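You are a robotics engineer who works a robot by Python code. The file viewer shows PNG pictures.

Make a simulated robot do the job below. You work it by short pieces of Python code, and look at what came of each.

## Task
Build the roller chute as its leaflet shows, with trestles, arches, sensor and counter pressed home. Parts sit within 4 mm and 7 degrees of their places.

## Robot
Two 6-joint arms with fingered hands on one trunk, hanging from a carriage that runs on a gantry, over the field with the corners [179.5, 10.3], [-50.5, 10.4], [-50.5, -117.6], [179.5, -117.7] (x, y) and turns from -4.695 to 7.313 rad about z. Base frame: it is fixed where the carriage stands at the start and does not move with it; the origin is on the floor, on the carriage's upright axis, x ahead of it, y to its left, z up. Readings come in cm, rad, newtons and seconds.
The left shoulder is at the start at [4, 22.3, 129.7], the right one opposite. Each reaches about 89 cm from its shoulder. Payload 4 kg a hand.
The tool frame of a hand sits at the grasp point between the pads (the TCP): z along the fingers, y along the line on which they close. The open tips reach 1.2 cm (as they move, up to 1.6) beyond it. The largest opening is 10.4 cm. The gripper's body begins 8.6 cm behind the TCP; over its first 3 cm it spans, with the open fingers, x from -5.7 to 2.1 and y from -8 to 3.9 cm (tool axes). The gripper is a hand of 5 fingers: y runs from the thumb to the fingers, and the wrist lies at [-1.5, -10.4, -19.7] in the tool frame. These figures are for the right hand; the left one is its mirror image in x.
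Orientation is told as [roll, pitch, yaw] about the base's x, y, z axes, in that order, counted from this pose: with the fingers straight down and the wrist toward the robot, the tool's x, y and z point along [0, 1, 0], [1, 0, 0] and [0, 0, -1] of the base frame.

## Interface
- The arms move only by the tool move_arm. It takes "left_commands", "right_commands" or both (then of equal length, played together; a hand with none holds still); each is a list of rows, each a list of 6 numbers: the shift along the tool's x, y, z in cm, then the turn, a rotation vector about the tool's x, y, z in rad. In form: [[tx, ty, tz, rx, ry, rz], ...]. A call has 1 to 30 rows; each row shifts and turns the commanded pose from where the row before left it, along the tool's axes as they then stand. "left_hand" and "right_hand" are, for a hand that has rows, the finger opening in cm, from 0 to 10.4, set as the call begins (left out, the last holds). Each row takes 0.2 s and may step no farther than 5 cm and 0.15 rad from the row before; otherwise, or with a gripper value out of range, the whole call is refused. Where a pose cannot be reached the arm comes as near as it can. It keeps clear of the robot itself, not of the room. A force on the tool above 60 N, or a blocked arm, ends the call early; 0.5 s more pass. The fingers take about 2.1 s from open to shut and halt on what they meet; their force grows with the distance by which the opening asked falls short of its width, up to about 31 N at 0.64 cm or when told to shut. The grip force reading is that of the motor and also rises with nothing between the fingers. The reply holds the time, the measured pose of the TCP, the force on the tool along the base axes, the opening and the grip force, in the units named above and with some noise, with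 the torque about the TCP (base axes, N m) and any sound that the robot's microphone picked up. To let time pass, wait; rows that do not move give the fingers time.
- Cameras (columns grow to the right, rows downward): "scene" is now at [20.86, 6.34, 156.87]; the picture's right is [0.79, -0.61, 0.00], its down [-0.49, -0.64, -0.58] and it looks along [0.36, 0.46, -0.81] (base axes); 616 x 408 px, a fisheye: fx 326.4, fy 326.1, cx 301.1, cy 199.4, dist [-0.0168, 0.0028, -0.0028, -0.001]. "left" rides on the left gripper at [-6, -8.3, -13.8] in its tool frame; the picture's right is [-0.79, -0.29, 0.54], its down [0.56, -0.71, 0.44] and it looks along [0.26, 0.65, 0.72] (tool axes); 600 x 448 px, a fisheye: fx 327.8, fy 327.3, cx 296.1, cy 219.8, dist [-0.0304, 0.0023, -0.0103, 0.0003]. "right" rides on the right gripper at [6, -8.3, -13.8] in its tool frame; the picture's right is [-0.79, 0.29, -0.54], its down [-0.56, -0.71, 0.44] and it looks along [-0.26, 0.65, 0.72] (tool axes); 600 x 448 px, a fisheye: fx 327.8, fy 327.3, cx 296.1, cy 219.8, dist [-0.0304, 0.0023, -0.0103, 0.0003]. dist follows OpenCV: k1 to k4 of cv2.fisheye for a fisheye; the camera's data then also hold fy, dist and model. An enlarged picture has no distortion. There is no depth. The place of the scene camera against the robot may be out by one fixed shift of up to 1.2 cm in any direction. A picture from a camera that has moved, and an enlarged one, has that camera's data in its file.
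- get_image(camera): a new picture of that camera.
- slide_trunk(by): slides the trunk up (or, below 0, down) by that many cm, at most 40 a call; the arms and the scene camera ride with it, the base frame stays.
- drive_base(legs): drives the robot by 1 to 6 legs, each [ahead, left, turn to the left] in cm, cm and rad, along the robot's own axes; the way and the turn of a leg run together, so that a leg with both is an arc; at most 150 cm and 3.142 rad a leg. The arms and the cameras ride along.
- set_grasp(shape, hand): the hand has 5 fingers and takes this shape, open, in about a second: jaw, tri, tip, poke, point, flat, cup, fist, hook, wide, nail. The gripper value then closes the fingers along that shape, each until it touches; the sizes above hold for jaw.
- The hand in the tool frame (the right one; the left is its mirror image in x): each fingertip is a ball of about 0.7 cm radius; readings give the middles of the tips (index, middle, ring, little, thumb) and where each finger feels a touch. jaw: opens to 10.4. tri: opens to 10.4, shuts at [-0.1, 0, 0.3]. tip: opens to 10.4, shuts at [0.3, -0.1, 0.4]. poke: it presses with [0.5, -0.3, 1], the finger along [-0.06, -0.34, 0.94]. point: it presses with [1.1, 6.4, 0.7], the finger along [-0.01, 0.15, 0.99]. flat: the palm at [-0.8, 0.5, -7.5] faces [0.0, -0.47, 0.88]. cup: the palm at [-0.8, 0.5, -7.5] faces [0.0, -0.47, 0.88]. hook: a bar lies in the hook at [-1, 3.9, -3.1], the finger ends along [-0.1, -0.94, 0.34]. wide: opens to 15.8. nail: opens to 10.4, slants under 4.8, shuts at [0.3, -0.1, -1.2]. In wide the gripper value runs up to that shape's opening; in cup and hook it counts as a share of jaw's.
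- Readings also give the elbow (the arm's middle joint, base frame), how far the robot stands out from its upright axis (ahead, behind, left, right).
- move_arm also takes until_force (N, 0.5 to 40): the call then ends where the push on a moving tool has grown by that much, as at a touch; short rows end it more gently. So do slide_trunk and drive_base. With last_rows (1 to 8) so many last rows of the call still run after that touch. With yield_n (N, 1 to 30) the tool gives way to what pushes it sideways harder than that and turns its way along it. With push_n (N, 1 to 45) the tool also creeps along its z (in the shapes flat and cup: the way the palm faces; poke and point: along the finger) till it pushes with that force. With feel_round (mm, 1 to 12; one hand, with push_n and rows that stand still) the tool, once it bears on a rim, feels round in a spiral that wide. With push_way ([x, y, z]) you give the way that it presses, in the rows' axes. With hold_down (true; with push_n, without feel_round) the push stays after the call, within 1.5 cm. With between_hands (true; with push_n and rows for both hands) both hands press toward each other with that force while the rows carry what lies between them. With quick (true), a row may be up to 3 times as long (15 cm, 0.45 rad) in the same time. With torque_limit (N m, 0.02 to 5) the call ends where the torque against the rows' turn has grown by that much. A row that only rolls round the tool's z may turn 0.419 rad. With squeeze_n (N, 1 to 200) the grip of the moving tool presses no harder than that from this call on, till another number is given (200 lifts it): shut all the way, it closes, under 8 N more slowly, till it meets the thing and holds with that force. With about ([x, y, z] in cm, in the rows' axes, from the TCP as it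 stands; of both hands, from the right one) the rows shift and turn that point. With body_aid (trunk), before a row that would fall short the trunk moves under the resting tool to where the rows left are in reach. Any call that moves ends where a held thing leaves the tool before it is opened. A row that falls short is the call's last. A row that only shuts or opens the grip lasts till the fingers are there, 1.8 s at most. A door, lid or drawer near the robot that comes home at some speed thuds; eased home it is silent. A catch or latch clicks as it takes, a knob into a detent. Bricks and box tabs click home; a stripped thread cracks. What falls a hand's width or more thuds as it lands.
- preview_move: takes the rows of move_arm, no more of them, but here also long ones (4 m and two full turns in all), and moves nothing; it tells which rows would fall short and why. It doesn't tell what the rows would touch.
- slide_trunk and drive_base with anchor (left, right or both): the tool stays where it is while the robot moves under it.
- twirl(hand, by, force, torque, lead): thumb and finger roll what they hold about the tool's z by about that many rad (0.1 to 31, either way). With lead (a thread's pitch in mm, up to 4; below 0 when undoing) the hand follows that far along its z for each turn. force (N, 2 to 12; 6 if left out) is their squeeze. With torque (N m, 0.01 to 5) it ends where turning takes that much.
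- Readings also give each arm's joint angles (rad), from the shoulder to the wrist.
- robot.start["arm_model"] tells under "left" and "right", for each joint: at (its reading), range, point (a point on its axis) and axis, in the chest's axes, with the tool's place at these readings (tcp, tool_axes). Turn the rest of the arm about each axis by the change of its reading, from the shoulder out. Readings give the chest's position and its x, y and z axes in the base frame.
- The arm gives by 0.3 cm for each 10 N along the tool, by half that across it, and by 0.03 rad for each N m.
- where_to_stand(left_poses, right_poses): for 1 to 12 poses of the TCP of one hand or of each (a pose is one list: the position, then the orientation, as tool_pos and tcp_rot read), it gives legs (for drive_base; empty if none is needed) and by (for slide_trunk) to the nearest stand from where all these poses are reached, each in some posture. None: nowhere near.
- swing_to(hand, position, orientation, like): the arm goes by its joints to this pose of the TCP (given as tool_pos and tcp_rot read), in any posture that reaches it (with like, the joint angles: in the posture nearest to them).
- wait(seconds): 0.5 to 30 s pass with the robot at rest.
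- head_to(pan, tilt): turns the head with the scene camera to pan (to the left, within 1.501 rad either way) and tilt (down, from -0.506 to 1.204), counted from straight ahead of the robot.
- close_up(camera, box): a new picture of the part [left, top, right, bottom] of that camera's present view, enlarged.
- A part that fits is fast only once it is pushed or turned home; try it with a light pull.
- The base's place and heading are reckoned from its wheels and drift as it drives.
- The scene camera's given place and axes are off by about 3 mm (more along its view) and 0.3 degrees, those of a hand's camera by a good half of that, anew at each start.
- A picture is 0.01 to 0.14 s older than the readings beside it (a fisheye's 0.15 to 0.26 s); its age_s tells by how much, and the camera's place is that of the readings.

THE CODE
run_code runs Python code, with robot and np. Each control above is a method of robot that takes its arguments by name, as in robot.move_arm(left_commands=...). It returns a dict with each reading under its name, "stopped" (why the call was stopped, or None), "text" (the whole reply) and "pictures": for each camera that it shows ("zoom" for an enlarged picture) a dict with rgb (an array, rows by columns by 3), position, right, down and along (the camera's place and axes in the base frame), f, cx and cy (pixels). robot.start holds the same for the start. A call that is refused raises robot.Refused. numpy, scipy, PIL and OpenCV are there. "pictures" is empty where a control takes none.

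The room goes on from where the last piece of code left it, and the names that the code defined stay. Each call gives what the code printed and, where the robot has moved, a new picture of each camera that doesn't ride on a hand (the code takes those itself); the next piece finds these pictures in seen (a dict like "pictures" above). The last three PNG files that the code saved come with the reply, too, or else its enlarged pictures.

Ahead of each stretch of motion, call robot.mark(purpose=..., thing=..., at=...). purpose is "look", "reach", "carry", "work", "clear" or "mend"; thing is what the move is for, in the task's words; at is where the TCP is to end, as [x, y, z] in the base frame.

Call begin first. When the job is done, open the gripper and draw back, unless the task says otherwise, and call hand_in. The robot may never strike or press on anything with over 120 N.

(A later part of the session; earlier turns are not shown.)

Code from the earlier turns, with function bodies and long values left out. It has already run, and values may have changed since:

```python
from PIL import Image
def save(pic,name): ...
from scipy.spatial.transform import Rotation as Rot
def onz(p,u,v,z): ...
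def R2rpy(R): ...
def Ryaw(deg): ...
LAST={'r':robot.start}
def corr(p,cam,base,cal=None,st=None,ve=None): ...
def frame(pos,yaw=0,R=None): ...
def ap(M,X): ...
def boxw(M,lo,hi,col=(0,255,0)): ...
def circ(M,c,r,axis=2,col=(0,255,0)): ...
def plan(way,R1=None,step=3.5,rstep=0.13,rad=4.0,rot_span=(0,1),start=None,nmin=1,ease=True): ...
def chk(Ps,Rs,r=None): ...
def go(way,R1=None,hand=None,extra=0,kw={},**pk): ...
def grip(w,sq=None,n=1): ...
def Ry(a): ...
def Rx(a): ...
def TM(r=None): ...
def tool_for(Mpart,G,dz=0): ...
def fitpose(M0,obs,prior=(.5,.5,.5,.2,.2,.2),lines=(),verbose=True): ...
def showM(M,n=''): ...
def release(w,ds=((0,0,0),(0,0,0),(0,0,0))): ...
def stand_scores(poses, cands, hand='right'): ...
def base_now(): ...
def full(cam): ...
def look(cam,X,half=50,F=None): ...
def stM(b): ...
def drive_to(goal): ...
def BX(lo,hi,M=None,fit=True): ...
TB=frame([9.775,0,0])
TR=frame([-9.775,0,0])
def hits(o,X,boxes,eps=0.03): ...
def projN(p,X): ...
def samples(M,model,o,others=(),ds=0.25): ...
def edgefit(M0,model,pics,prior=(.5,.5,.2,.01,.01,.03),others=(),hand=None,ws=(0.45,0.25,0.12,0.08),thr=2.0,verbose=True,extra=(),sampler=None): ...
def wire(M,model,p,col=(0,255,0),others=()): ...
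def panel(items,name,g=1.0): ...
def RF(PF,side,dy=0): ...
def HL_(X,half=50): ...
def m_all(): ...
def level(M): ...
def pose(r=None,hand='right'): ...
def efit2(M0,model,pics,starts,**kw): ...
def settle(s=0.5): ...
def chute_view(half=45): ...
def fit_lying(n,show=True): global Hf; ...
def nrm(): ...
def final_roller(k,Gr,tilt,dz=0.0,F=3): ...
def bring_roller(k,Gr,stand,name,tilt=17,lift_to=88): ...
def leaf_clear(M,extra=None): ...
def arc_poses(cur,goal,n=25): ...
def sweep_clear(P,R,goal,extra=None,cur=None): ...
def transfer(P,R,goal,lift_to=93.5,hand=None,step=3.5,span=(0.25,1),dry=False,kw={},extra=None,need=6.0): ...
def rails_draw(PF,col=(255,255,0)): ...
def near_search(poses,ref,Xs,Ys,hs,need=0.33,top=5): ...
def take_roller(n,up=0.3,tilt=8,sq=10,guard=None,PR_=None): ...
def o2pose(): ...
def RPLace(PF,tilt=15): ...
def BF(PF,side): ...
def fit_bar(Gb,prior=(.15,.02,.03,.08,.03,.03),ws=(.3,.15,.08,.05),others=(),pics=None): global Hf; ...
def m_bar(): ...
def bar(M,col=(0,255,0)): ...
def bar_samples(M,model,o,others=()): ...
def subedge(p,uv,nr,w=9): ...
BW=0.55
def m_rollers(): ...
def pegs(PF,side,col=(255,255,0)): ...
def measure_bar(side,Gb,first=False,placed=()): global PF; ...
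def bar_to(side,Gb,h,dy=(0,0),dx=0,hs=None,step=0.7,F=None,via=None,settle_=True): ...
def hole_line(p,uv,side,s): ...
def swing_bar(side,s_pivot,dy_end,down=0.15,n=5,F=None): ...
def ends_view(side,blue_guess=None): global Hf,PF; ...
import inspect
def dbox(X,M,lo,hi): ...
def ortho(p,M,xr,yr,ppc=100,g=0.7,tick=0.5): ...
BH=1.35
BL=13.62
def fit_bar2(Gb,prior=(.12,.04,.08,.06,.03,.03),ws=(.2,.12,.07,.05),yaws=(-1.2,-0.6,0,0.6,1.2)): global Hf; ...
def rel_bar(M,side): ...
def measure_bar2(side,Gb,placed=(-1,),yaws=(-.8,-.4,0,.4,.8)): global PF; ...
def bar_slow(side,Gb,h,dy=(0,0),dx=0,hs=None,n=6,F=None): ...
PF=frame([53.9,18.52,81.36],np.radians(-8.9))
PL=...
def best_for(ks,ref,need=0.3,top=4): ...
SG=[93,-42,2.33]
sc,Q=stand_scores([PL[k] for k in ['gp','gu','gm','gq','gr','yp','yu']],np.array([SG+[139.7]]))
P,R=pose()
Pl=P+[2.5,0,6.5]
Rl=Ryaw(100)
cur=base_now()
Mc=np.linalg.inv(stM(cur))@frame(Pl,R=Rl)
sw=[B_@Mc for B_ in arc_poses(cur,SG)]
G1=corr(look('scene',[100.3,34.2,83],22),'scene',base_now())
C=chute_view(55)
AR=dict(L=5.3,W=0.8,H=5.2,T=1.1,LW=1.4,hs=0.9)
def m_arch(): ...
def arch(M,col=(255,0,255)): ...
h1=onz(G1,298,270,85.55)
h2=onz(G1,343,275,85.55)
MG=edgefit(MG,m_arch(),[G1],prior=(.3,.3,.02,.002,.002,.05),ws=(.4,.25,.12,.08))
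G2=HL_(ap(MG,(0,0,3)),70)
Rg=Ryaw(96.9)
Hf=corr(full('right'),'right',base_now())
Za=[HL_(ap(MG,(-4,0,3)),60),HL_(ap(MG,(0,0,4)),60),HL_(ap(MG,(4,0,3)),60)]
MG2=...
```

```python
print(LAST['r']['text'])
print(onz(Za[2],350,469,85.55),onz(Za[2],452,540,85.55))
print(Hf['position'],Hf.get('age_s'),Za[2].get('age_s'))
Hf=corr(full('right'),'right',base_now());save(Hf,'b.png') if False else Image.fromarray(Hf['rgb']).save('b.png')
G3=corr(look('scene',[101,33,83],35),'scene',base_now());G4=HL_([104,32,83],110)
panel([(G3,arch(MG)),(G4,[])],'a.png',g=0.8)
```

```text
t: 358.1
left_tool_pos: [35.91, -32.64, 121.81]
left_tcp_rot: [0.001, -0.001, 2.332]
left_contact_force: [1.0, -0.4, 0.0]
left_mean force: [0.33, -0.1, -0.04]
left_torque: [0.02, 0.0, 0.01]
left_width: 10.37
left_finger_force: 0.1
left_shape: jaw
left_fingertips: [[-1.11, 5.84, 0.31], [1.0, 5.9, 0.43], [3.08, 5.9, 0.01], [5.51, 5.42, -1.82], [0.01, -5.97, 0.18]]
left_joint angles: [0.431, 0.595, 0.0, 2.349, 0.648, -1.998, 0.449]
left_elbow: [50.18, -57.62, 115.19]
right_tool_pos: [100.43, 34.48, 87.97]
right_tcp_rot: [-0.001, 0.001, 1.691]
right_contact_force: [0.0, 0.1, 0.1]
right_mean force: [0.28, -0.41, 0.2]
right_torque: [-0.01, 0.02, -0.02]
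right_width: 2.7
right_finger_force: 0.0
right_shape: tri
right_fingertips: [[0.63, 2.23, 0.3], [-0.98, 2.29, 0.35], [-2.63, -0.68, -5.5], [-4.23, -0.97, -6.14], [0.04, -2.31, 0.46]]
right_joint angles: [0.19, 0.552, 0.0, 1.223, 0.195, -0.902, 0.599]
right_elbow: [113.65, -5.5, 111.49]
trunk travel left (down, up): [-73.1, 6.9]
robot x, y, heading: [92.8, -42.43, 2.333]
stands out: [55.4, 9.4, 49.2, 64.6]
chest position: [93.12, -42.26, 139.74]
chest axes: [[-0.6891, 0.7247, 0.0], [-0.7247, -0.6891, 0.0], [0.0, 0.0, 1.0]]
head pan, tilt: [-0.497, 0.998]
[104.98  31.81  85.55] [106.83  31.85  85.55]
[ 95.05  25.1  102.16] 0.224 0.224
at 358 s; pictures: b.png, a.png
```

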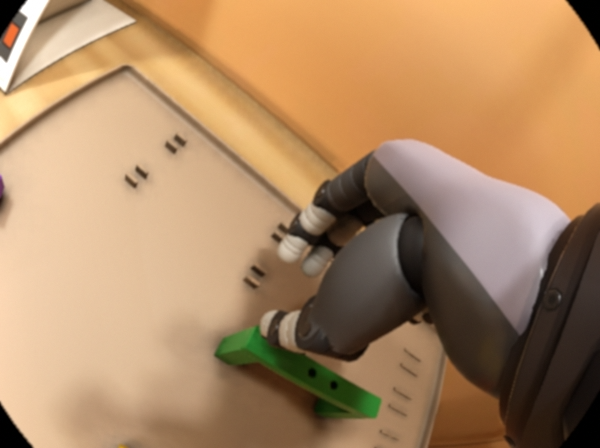

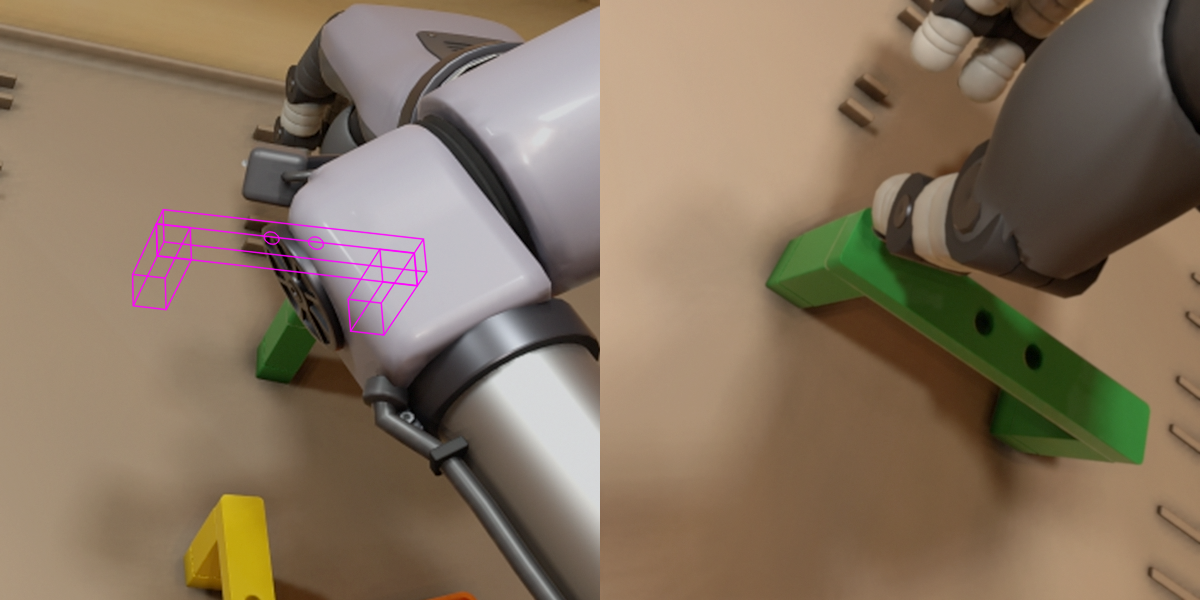

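```python
MG=frame([105.9,31.83,80.35],np.radians(1.2))
Za=[HL_(ap(MG,(-4,0,3)),50),HL_(ap(MG,(0,0,4)),50),HL_(ap(MG,(4,0,3)),50)]
MG2=efit2(MG,m_arch(),Za,((0,0,0),(.2,0,0),(-.2,0,0),(0,.2,0),(0,-.2,0)),hand=Hf,prior=(.3,.3,.15,.002,.002,.03),ws=(.3,.2,.1,.06));showM(MG2)
panel([(p,arch(MG2)) for p in Za],'a.png',g=0.8)
MY=frame([100.1,16.62,80.35],np.radians(101.3))
Y1=corr(look('scene',[102,16.6,83],28),'scene',base_now());C1=corr(look('scene',[77,19,82],45),'scene',base_now())
panel([(Y1,arch(MY)),(C1,[(np.array([[80,28,82]]),(0,255,0)),(np.array([[73.8,10.2,82.3]]),(255,0,0))]),chute_view(55)],'b.png',g=0.9)
```

```text
efit2 inliers 205 shift [-0.17 -0.08  0.16]
 [105.73  31.74  80.51] rpy [-0.11  0.05  1.22]
at 358 s; pictures: a.png, b.png
```

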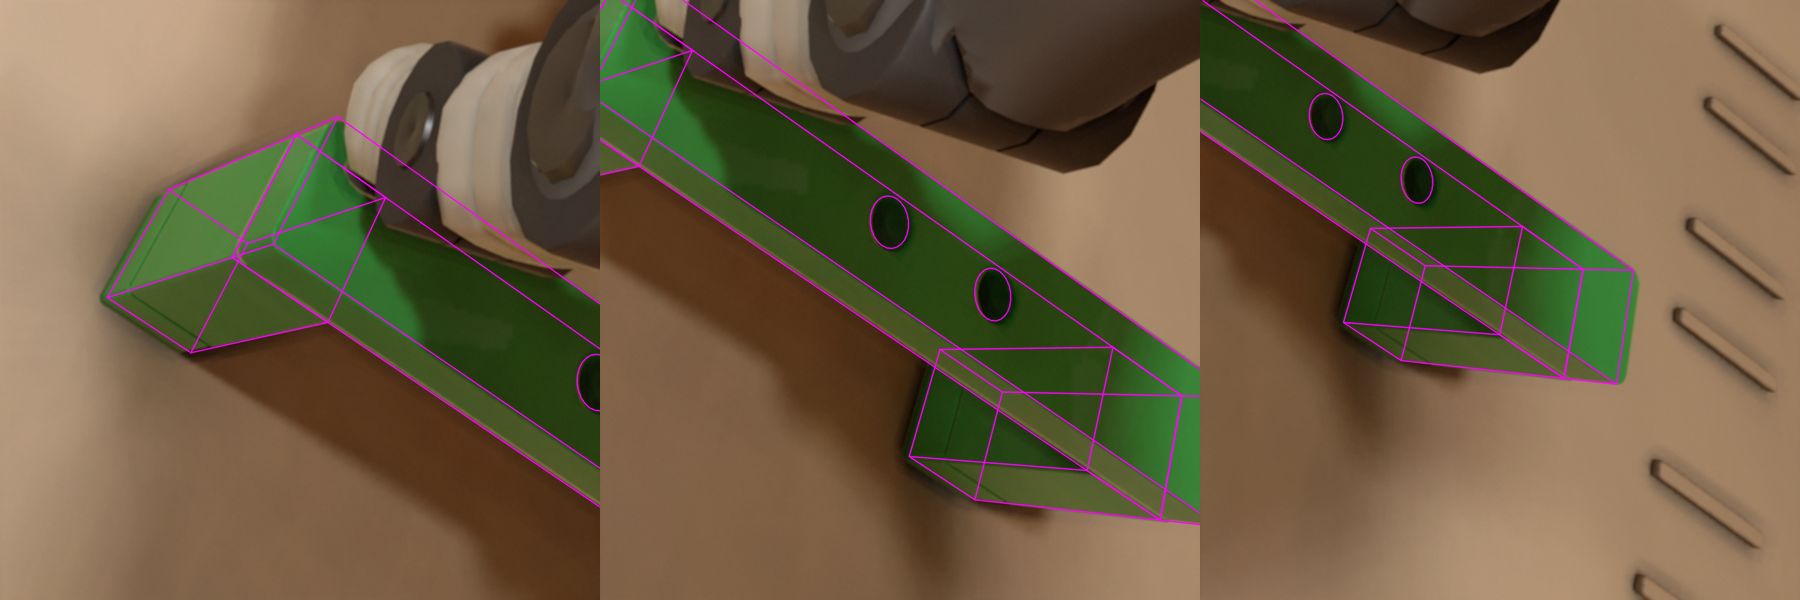

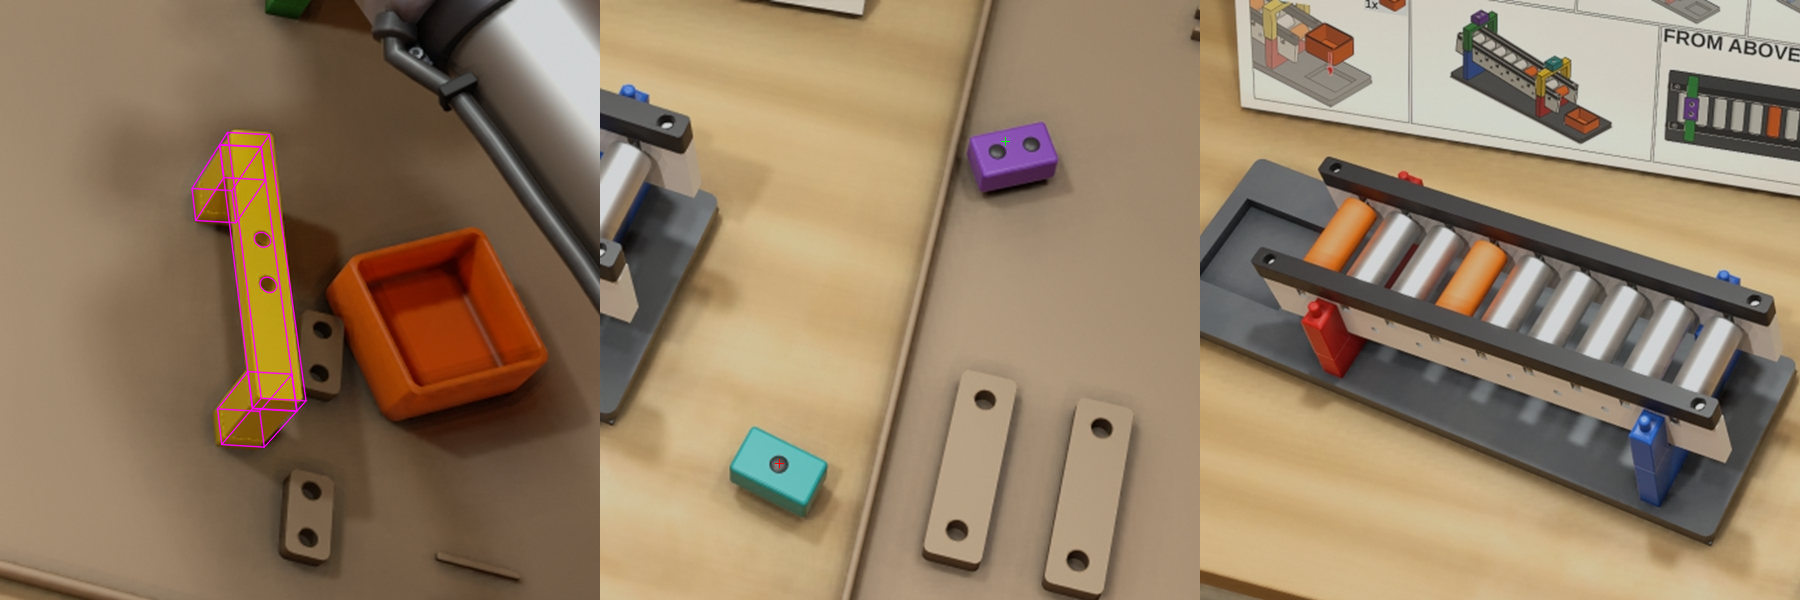

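```python
def score_fit(M):
    return sum((np.abs(((projN(p,ap(M,X))-q)*nr).sum(1)/ppc)<0.02).sum() for p,X,q,nr,ppc in edgefit.meas)
top=ap(MG2,(0,0,AR['H']));yaw=np.radians(1.22)
for it in range(2):
  for key,vals in dict(H=(5.2,5.3,5.4,5.5,5.6),L=(5.25,5.3,5.35,5.4),W=(.74,.77,.8,.83),LW=(1.3,1.4,1.5,1.6),T=(1.0,1.1,1.2,1.3)).items():
    out=[]
    for v in vals:
        AR[key]=v;M=edgefit(frame([top[0],top[1],85.65-AR['H']],yaw),m_arch(),Za,hand=Hf,prior=(.3,.3,.02,.002,.002,.03),ws=(.12,.08,.05),verbose=False);out.append(int(score_fit(M)))
    AR[key]=vals[int(np.argmax(out))];print(key,vals,out)
MG2=edgefit(frame([top[0],top[1],85.65-AR['H']],yaw),m_arch(),Za,hand=Hf,prior=(.3,.3,.05,.002,.002,.03),ws=(.12,.08,.05));showM(MG2);print(AR)
panel([(p,arch(MG2)) for p in Za],'a.png',g=0.8)
```

```text
H (5.2, 5.3, 5.4, 5.5, 5.6) [200, 199, 204, 201, 206]
L (5.25, 5.3, 5.35, 5.4) [184, 206, 213, 216]
W (0.74, 0.77, 0.8, 0.83) [151, 148, 216, 138]
LW (1.3, 1.4, 1.5, 1.6) [201, 216, 199, 219]
T (1.0, 1.1, 1.2, 1.3) [210, 219, 199, 133]
H (5.2, 5.3, 5.4, 5.5, 5.6) [189, 196, 211, 210, 219]
L (5.25, 5.3, 5.35, 5.4) [186, 195, 204, 219]
W (0.74, 0.77, 0.8, 0.83) [157, 151, 219, 132]
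LW (1.3, 1.4, 1.5, 1.6) [201, 216, 199, 219]
T (1.0, 1.1, 1.2, 1.3) [210, 219, 199, 133]
edgefit n 235 med 0.005 inl 1.0 shift [ 0.12  0.03 -0.02] deg [-0.01  0.11  0.29]
 [105.85  31.79  80.03] rpy [-0.01  0.11  1.51]
{'L': 5.4, 'W': 0.8, 'H': 5.6, 'T': 1.1, 'LW': 1.6, 'hs': 0.9}
at 358 s; pictures: a.png
```

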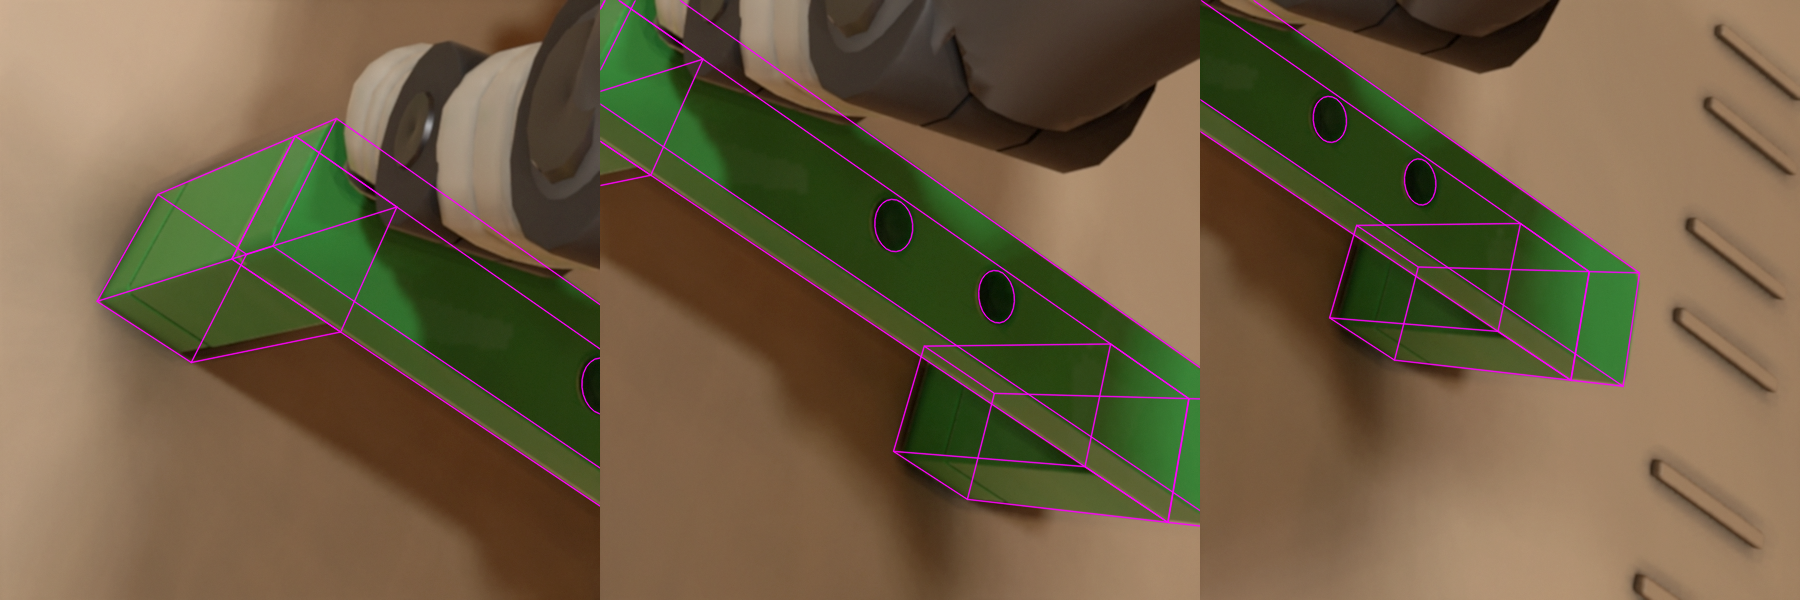

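```python
AR.update(L=5.32,LW=1.4,H=5.45,T=1.1)
MG=frame([105.76,31.76,85.68-AR['H']],np.radians(1.3))
robot.mark(purpose='reach',thing='green arch',at=[105.76,31.76,85.45])
Rg=Ryaw(91.3)
r=go([[105.3,31.9,87.9],[105.76,31.76,87.1]],Rg,step=1.6,rad=0.7,kw=dict(until_force=3));settle()
def fit_arch(M0,prior,starts=((0,0,0),),ws=(.2,.12,.07,.05),others=()):
    global Hf
    Hf=corr(full('right'),'right',base_now())
    Z=[HL_(ap(M0,(-4,0,3)),55),HL_(ap(M0,(0,0,4.5)),55),HL_(ap(M0,(4,0,2.5)),55)]
    return efit2(M0,m_arch(),Z,starts,hand=Hf,prior=prior,ws=ws,others=others),Z
MG,Za=fit_arch(MG,(.2,.2,.05,.002,.002,.02));showM(MG);print(pose()[0])
panel([(p,arch(MG)) for p in Za],'a.png',g=0.8)
```

```text
t 361.2 pos [105.8   31.85  87.06] rpy [-0.17 -0.06 91.56] F [0.5, -0.4, 0.4] T [-0.02, 0.02, -0.01] w 2.7 grip 0.1 stop None
   | right joints allow a turn about the tool's z of: [1.571, -1.396]
efit2 inliers 111 shift [ 0.04  0.05 -0.03]
 [105.8   31.81  80.2 ] rpy [-0.04 -0.    1.92]
[105.82  31.73  87.03]
at 362 s; pictures: scene, a.png
```

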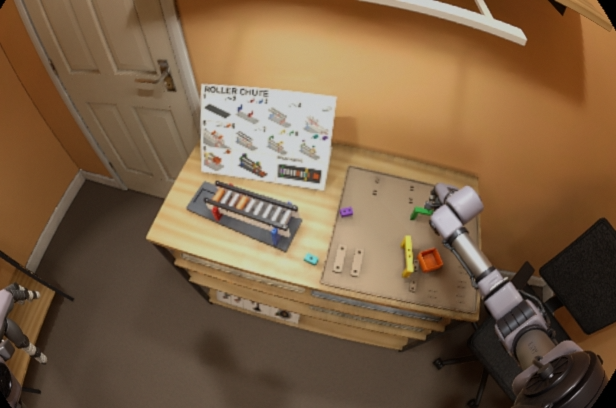

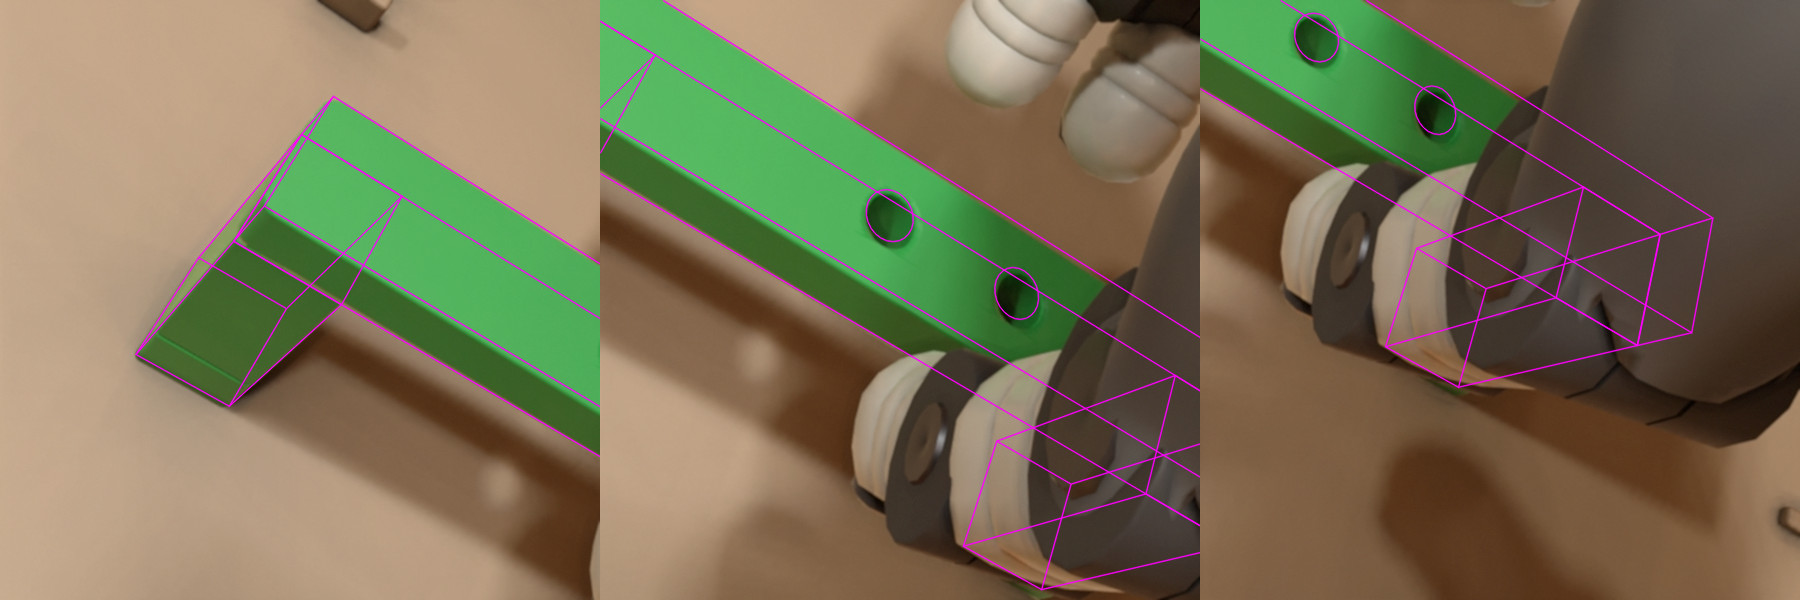

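```python
Rg=Ryaw(91.7)
r=go([[105.78,31.8,85.45]],Rg,step=0.7,ease=False,extra=1,kw=dict(until_force=4))
r=grip(0,sq=14);settle()
Ga=np.linalg.inv(TM())@MG;showM(Ga,'expected in tool')
robot.mark(purpose='carry',thing='green arch',at=[63.56,17.0,94.0])
P,R=pose()
r=go([P+[0,0,2.0],P+[-1.5,-0.6,4.0]],R,step=1.3,rad=1.0);settle()
M,Za=fit_arch(TM()@Ga,(.15,.08,.1,.05,.04,.03),starts=((0,0,0),(0,.15,0),(0,-.15,0)));Ga=np.linalg.inv(TM())@M;showM(Ga,'arch in tool');print('top in tool',ap(Ga,(0,0,AR['H'])))
Sa=corr(look('scene',ap(M,(0,0,3)),20),'scene',base_now())
panel([(p,arch(M)) for p in Za[:2]+[Sa]],'a.png',g=0.8)
```

```text
t 362.8 pos [105.72  31.94  85.52] rpy [ 0.29 -0.06 91.67] F [0.1, 0.1, 0.3] T [0.02, -0.01, -0.02] w 2.7 grip 0.0 stop None
   | right joints allow a turn about the tool's z of: [1.571, -1.396]
t 364.3 pos [105.73  31.94  85.53] rpy [ 0.29 -0.06 91.67] F [0.5, -0.5, -0.6] T [-0.01, 0.04, 0.0] w 0.91 grip 14.2 stop None
   | right_mean force: [-0.1, 0.02, 0.0]
   | right_touch: [[0.64, 0.83, 0.39], [-1.03, 0.83, 0.45], -, -, [-0.1, -0.78, 0.34]]
   | right joints allow a turn about the tool's z of: [1.571, -1.396]
tips [[0.7, 1.33, 0.36], [-0.98, 1.31, 0.4], [-2.5, -0.67, -6.05], [-4.22, -0.91, -6.63], [-0.1, -1.27, 0.34]]
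expected in tool [-0.17  0.01  5.31] rpy [179.95   0.37 179.72]
t 366.3 pos [104.17  31.32  89.43] rpy [ 0.29 -0.06 91.67] F [-0.7, 0.4, 1.0] T [-0.01, -0.04, 0.02] w 0.87 grip 13.8 stop None
   | right_touch: [[0.66, 0.83, 0.4], [-0.99, 0.77, 0.49], -, -, [-0.1, -0.82, 0.31]]
   | right joints allow a turn about the tool's z of: [1.745, -1.571]
efit2 inliers 73 shift [ 0.11  0.18 -0.02]
arch in tool [-0.29  0.18  5.33] rpy [ 178.52    2.32 -179.57]
top in tool [-0.07  0.33 -0.11]
at 367 s; pictures: scene, a.png
```

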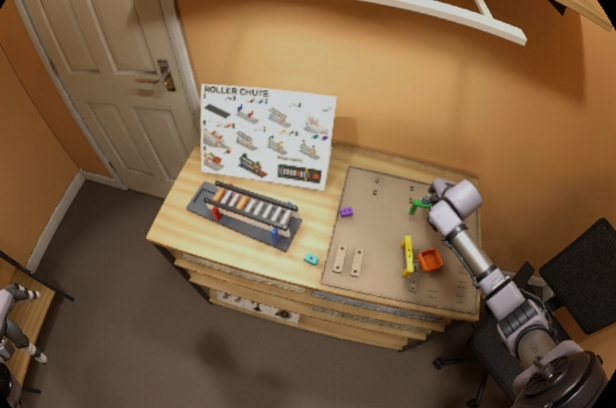

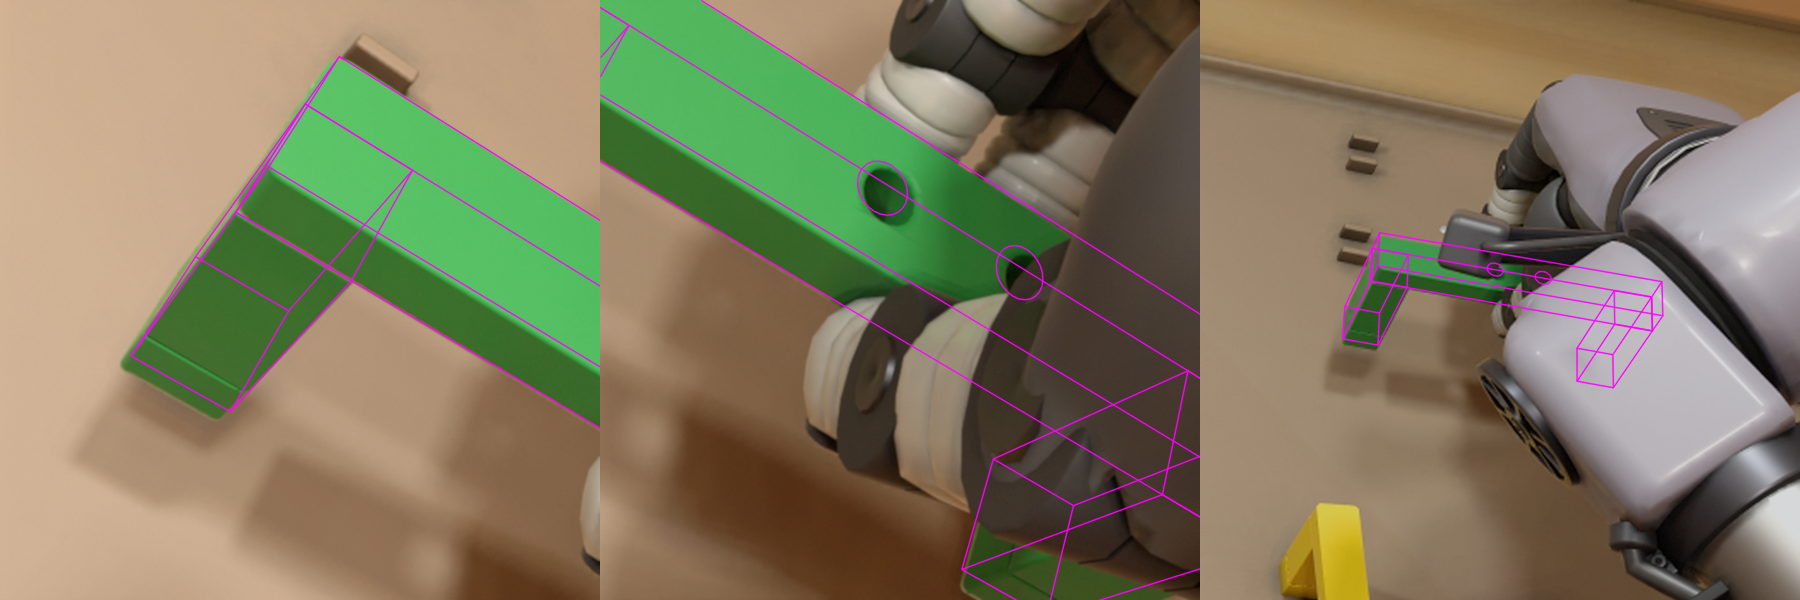

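```python
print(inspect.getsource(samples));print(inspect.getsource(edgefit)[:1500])
def arch_samples(M,model,o,others=()):
    X,D=samples(M,model,o,others,ds=0.15);oc=ap(np.linalg.inv(M),o);X2=[];D2=[];a=AR;sy=np.sign(oc[1])
    for x in np.arange(-5.0,5.01,0.25):X2.append((x,(a['W']-.02)*sy,a['H']-0.02));D2.append((1,0,0))
    for s in(1,-1):
        for t in np.linspace(0,2*np.pi,21)[:-1]:X2.append((s*a['hs']+.3*np.cos(t),.3*np.sin(t),a['H']));D2.append((-np.sin(t),np.cos(t),0))
    X2=np.array(X2);D2=np.array(D2,float);k=~hits(o,ap(M,X2),list(others)) if len(others) else np.ones(len(X2),bool)
    return np.vstack([X,X2[k]]),np.vstack([D,D2[k]])
OA=lambda:frame([0,0,AR['H']-0.55])
def fit_arch_hand(Ga,rolls=(-4,-2,0,2,4),pitches=(0,),prior=(.15,.03,.08,.05,.04,.03),ws=(.2,.12,.07,.05),extra_pics=(),others=()):
    global Hf
    Hf=corr(full('right'),'right',base_now());M0=TM()@Ga
    Z=[HL_(ap(M0,(-4.3,0,3)),50),HL_(ap(M0,(-0.5,0,4.8)),45),HL_(ap(M0,(4.6,0,1)),35)]
    tp=np.array(LAST['r']['right_fingertips']);yc=((tp[0,1]+tp[1,1])/2+tp[4,1])/2
    O=OA();Oi=np.linalg.inv(O);Gp=Ga@O;Gp[1,3]=yc-0.02
    def smp(Mp,model,o,others=()):
        X,D=arch_samples(Mp@Oi,model,o,others);return ap(Oi,X),D
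    best=None
    for rl in rolls:
      for pt in pitches:
        Mf=edgefit(TM()@Gp@frame([0,0,0],R=Rx(rl)@Ry(pt)),m_arch(),Z+list(extra_pics),hand=Hf,prior=prior,ws=ws,sampler=smp,verbose=False,others=others);sc=[]
        for p,X,q,nr,ppc in edgefit.meas: sc.append(int((np.abs(((projN(p,ap(Mf,X))-q)*nr).sum(1)/ppc)<0.025).sum()))
        if best is None or sum(sc)>best[0]:best=(sum(sc),Mf@Oi,sc)
    M=best[1];G2=np.linalg.inv(TM())@M;showM(G2,'arch in tool');print('inl',best[2],'pinch',(G2@O)[:3,3],'feet',ap(G2,[(-4.6,0,0),(4.6,0,0)]).round(2).tolist());return G2,M,Z
Ga0=frame([-0.1,0.0,5.31],R=Rot.from_euler('xyz',[180,0,180],degrees=True).as_matrix())
Ga,M,Za=fit_arch_hand(Ga0,pitches=(-2,0,2))
panel([(p,arch(M)) for p in Za],'a.png',g=0.8)
```

```text
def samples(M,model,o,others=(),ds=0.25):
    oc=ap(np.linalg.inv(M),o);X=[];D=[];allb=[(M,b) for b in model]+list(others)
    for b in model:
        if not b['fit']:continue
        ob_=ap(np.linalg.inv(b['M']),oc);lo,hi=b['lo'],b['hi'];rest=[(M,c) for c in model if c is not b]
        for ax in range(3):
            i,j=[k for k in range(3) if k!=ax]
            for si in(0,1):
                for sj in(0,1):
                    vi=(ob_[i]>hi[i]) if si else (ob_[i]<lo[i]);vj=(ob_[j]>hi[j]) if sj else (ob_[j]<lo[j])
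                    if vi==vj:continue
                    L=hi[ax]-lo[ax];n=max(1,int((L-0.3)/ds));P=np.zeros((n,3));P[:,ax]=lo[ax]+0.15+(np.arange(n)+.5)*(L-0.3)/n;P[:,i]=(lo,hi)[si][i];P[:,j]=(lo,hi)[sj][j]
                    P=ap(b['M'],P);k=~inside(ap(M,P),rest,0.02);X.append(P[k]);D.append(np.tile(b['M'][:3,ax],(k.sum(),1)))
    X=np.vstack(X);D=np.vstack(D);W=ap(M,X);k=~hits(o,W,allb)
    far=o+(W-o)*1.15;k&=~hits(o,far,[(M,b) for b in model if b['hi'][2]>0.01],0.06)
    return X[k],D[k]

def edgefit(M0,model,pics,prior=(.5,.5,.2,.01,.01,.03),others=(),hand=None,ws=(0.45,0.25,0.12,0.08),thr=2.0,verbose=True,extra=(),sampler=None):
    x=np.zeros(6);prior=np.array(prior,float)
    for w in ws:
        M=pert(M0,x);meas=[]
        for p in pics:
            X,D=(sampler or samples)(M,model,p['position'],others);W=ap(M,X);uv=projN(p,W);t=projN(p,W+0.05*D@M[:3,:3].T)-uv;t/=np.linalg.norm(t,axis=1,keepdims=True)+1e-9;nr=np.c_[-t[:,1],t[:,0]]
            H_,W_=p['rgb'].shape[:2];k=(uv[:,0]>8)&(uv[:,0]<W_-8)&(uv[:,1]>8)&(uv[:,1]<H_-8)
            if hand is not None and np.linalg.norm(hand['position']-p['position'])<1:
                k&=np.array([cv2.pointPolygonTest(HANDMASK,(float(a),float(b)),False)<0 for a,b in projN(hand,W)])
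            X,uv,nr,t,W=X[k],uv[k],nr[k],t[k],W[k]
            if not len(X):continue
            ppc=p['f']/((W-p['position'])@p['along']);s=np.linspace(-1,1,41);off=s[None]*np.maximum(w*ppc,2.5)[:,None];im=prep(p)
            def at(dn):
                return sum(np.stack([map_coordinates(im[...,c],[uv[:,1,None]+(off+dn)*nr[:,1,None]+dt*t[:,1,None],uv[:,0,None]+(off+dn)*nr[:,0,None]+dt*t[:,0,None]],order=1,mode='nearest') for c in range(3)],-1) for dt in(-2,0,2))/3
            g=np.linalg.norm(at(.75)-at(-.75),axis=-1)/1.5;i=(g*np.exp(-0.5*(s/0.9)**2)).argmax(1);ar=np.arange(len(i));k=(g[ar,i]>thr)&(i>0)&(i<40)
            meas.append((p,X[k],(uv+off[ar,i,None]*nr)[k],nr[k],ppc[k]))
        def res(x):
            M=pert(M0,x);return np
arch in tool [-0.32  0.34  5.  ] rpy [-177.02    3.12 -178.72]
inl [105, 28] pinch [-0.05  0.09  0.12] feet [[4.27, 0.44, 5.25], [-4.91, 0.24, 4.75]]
at 367 s; pictures: a.png
```

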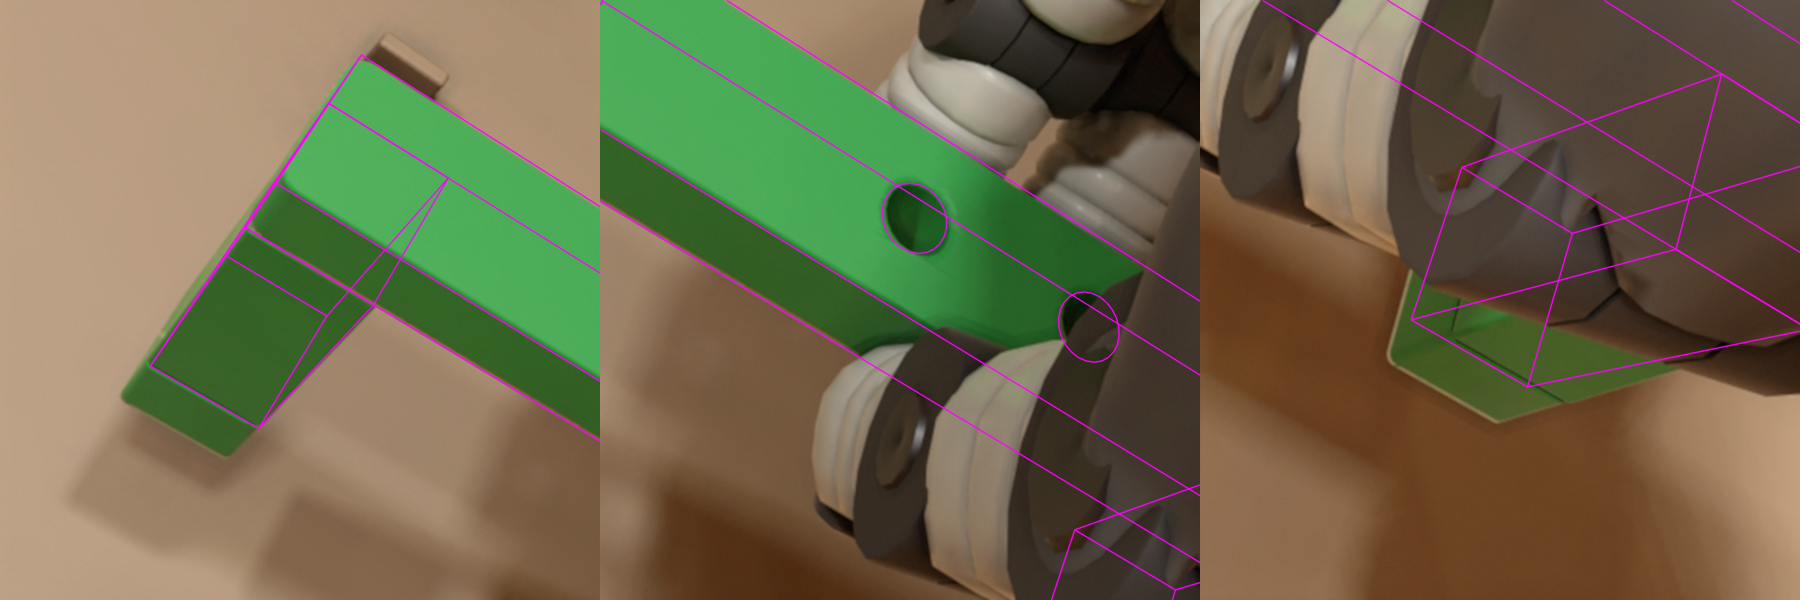

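```python
L_,W_,H_,LW_=AR['L'],AR['W'],AR['H'],AR['LW']
obs=[(Za[0],(-L_,-W_,0),(119,399)),(Za[0],(-L_+LW_,-W_,0),(229,459)),(Za[0],(-L_,W_,H_),(362,56)),(Za[0],(-L_,-W_,H_),(278,183)),(Za[1],(-.9,0,H_),(315,218)),(Za[2],(L_-LW_,-W_,0),(186,362)),(Za[2],(L_,-W_,0),(298,424))]
M=fitpose(TM()@Ga0,obs,prior=(.3,.3,.3,.2,.2,.1),lines=[(Za[1],(-5,-W_,H_),(5,-W_,H_),(100,190)),(Za[1],(-5,W_,H_),(5,W_,H_),(500,250)),(Za[2],(L_,-W_,0),(L_,-W_,3),(480,372))])
Ga=np.linalg.inv(TM())@M;showM(Ga);print('pinch',(Ga@OA())[:3,3],'feet',ap(Ga,[(-4.6,0,0),(4.6,0,0)]))
panel([(p,arch(M)) for p in Za],'a.png',g=0.8)
```

```text
shift [ 0.1  -0.14  0.24] rot deg [-2.12 -1.7  -0.68] res [-0.7 -2.2  0.3  0.5 -2.3  2.9  1.4 -0.1 -1.1  2.9 -1.9 -1.5  1.7  1.9 -1.4 -1.6  0. ]
 [-0.2  -0.14  5.07] rpy [ 177.89    1.71 -179.35]
pinch [-0.05  0.04  0.18] feet [[ 4.4  -0.09  5.21]
 [-4.8  -0.19  4.93]]
at 367 s; pictures: a.png
```

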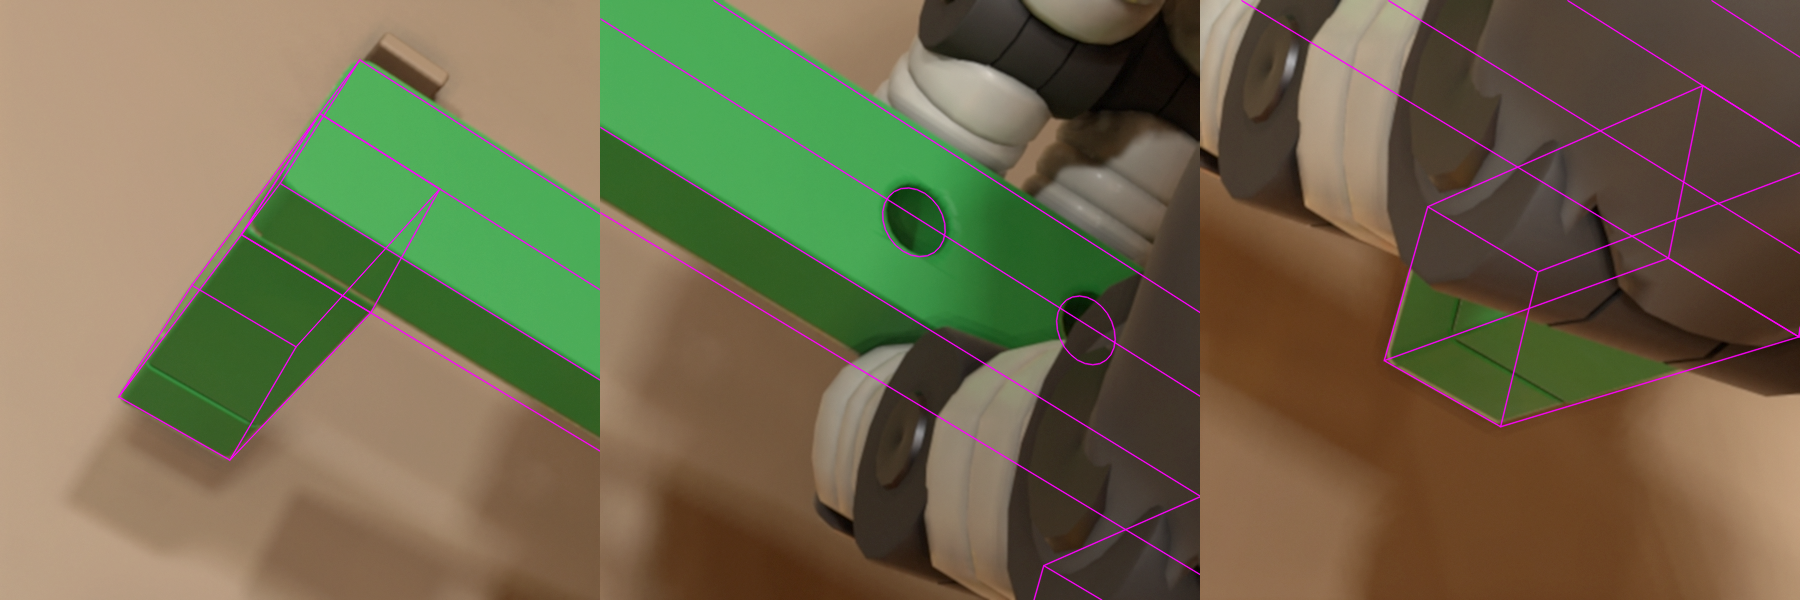

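```python
Y2=corr(look('scene',ap(MY,(-3.8,0,2.7)),12),'scene',base_now());Y3=corr(look('scene',ap(MY,(3.8,0,2.7)),12),'scene',base_now())
Sa=corr(look('scene',ap(M,(-3.8,0,2.7)),12),'scene',base_now())
panel([(Y2,[]),(Y3,[]),(Sa,[])],'a.png',g=0.9);print(Y2['rgb'].shape,Y2['f'],Y2['position'])
MY=frame([100.1,16.62,85.56-AR['H']],np.radians(101.3))
panel([(Y2,arch(MY)),(Y3,arch(MY)),(Sa,arch(M))],'b.png',g=0.9)
```

```text
(616, 616, 3) 2297.9 [ 80.09 -23.2  166.15]
at 367 s; pictures: a.png, b.png
```

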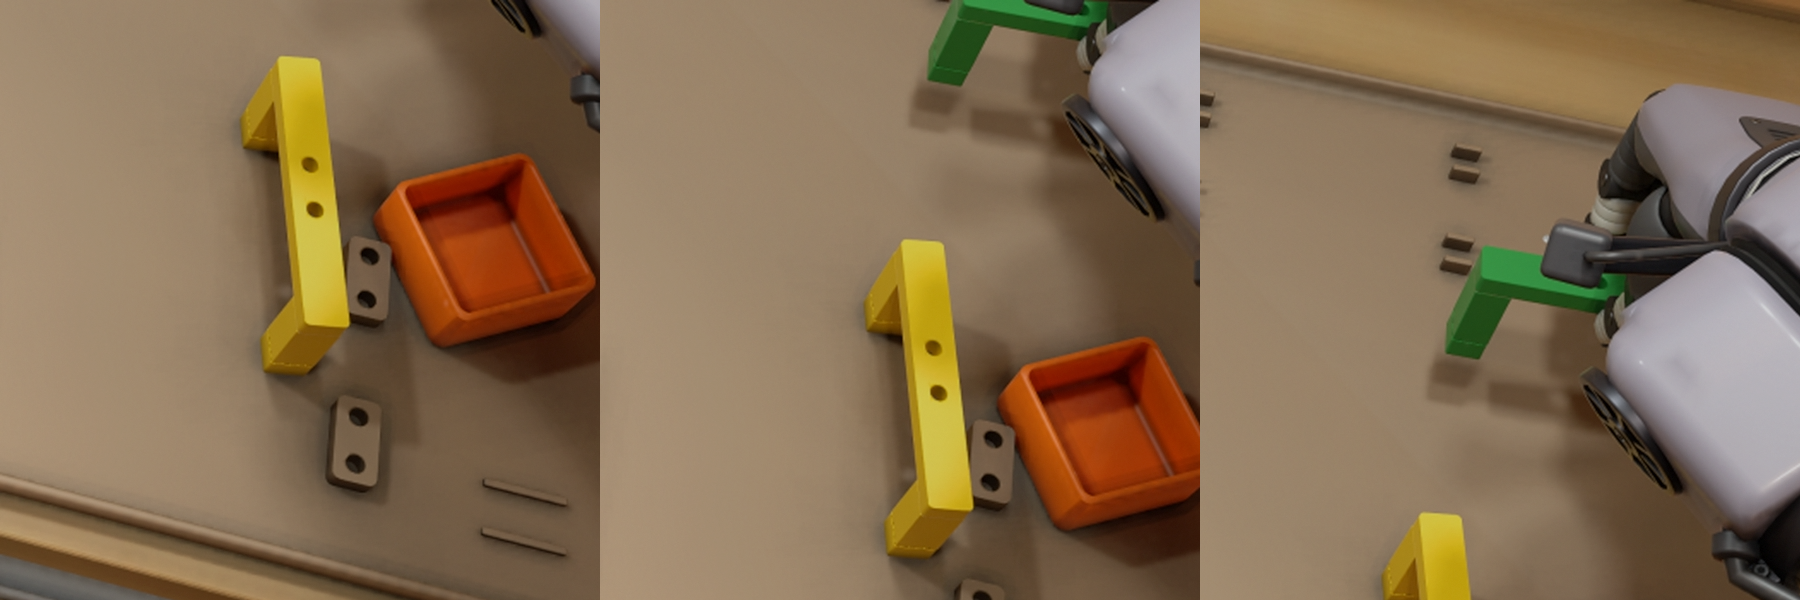

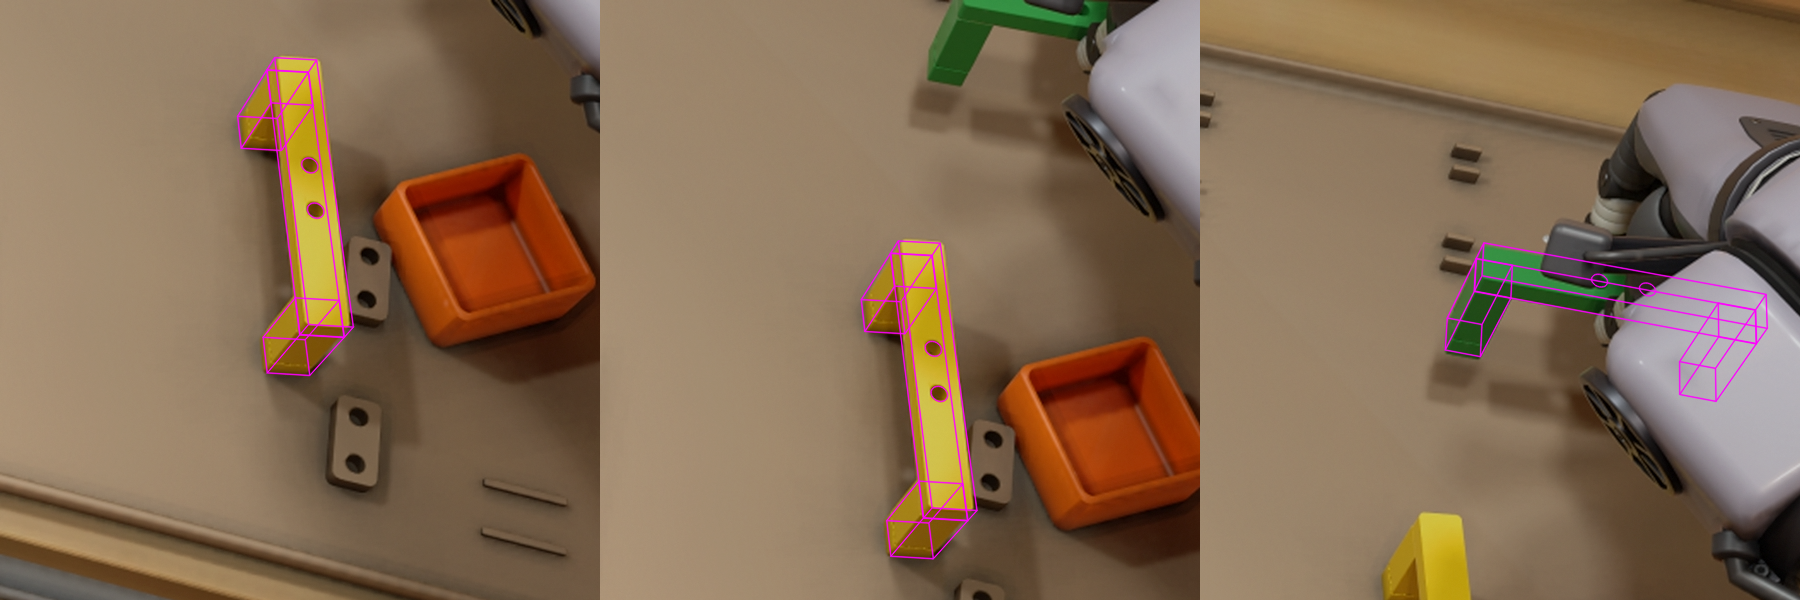

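```python
AR.update(H=5.4,T=1.05)
def m_bars(): return [BX((-BL,-BW,0),(BL,BW,BH),BF(np.eye(4),s)) for s in(1,-1)]
def m_chute(): return m_all()+m_rollers()+m_bars()
def chute_scene(PF0,oth=()):
    Zs=[corr(look('scene',ap(PF0,(x,0,5)),22),'scene',base_now()) for x in(-9,0,9)]
    M=level(efit2(PF0,m_chute(),Zs,((0,0,0),(.4,0,0),(-.4,0,0),(0,.4,0),(0,-.4,0)),prior=(.5,.5,.03,.003,.003,.015),ws=(.4,.25,.12,.08),others=oth));showM(M,'plate');return M,Zs
PF,Zs=chute_scene(PF)
def tpegs(PF,T,hb,col=(255,255,0)):
    M=PF@T;return sum([circ(M,(0,s*4.6,hb+4.15),0.28,col=col)+circ(M,(0,s*4.6,hb+3.3),0.28,col=col) for s in(1,-1)],[])
panel([(p,wire(PF,m_chute(),p)+tpegs(PF,TB,4.1)+tpegs(PF,TR,2.05)) for p in Zs],'a.png',g=0.8)
showM(TB);showM(TR)
MAb=lambda:PF@frame([9.775,0,7.4],np.pi/2)
MAr=lambda:PF@frame([-9.775,0,5.35],np.pi/2)
Pt,Rt=tool_for(MAb()@frame([0,0,3.2]),Ga);print(Pt,np.degrees(R2rpy(Rt)))
way=[[97,28,95],[78,20,99.5],Pt+[2.5,0,1.8],Pt]
rows,Ps,Rs=plan(way,Rt,step=3.0,rot_span=(0.05,0.85),rad=6);print(len(rows),chk(Ps,Rs))
ex=ap(Ga,[(s*5.3,t*.8,z) for s in(1,-1) for t in(1,-1) for z in(0,5.4)])
for p,R in zip(Ps,Rs):
    M_=frame(p,R=R);X=ap(M_,ex);print(p,round(leaf_clear(M_,ex),1),round(dbox(X,MY,(-5.3,-.8,0),(5.3,.8,5.4)),1),round(dbox(X,RF(PF,0),(-13.7,-5.3,0),(13.7,5.3,4.7)),1))
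```

```text
efit2 inliers 582 shift [-0.02 -0.03  0.12]
plate [53.88 18.56 81.5 ] rpy [ 0.    0.   -8.86]
 [9.78 0.   0.  ] rpy [0. 0. 0.]
 [-9.78  0.    0.  ] rpy [0. 0. 0.]
[63.58 17.   97.17] [  1.69  -2.13 171.8 ]
17 {'margin': np.float64(0.4), 'err': np.float64(0.01), 'dq': np.float64(0.12), 'q': array([ 0.56, -0.  ,  0.  ,  1.33,  0.43, -1.36, -0.63])}
[103.13  30.74  90.26] 26.8 8.0 30.9
[100.94  29.76  91.94] 25.2 7.2 28.5
[98.64 28.75 93.46] 23.9 7.4 26.2
[96.22 27.69 94.72] 22.3 8.0 23.7
[93.68 26.61 95.69] 20.7 8.1 21.1
[91.06 25.5  96.41] 19.5 8.6 18.6
[88.42 24.39 97.03] 18.9 9.8 16.2
[85.78 23.28 97.66] 18.4 11.7 14.0
[83.14 22.17 98.28] 16.8 14.1 12.1
[80.46 21.11 98.8 ] 16.0 16.8 10.2
[77.71 20.14 99.13] 16.1 19.7 8.3
[74.92 19.28 99.28] 16.3 22.6 6.5
[72.09 18.51 99.24] 16.1 25.7 4.7
[69.25 17.82 99.05] 16.5 28.8 3.1
[66.41 17.22 98.61] 16.6 31.4 2.4
[64.41 17.   97.77] 16.3 33.1 1.7
[63.58 17.   97.17] 16.0 33.8 1.2
at 367 s; pictures: a.png
```

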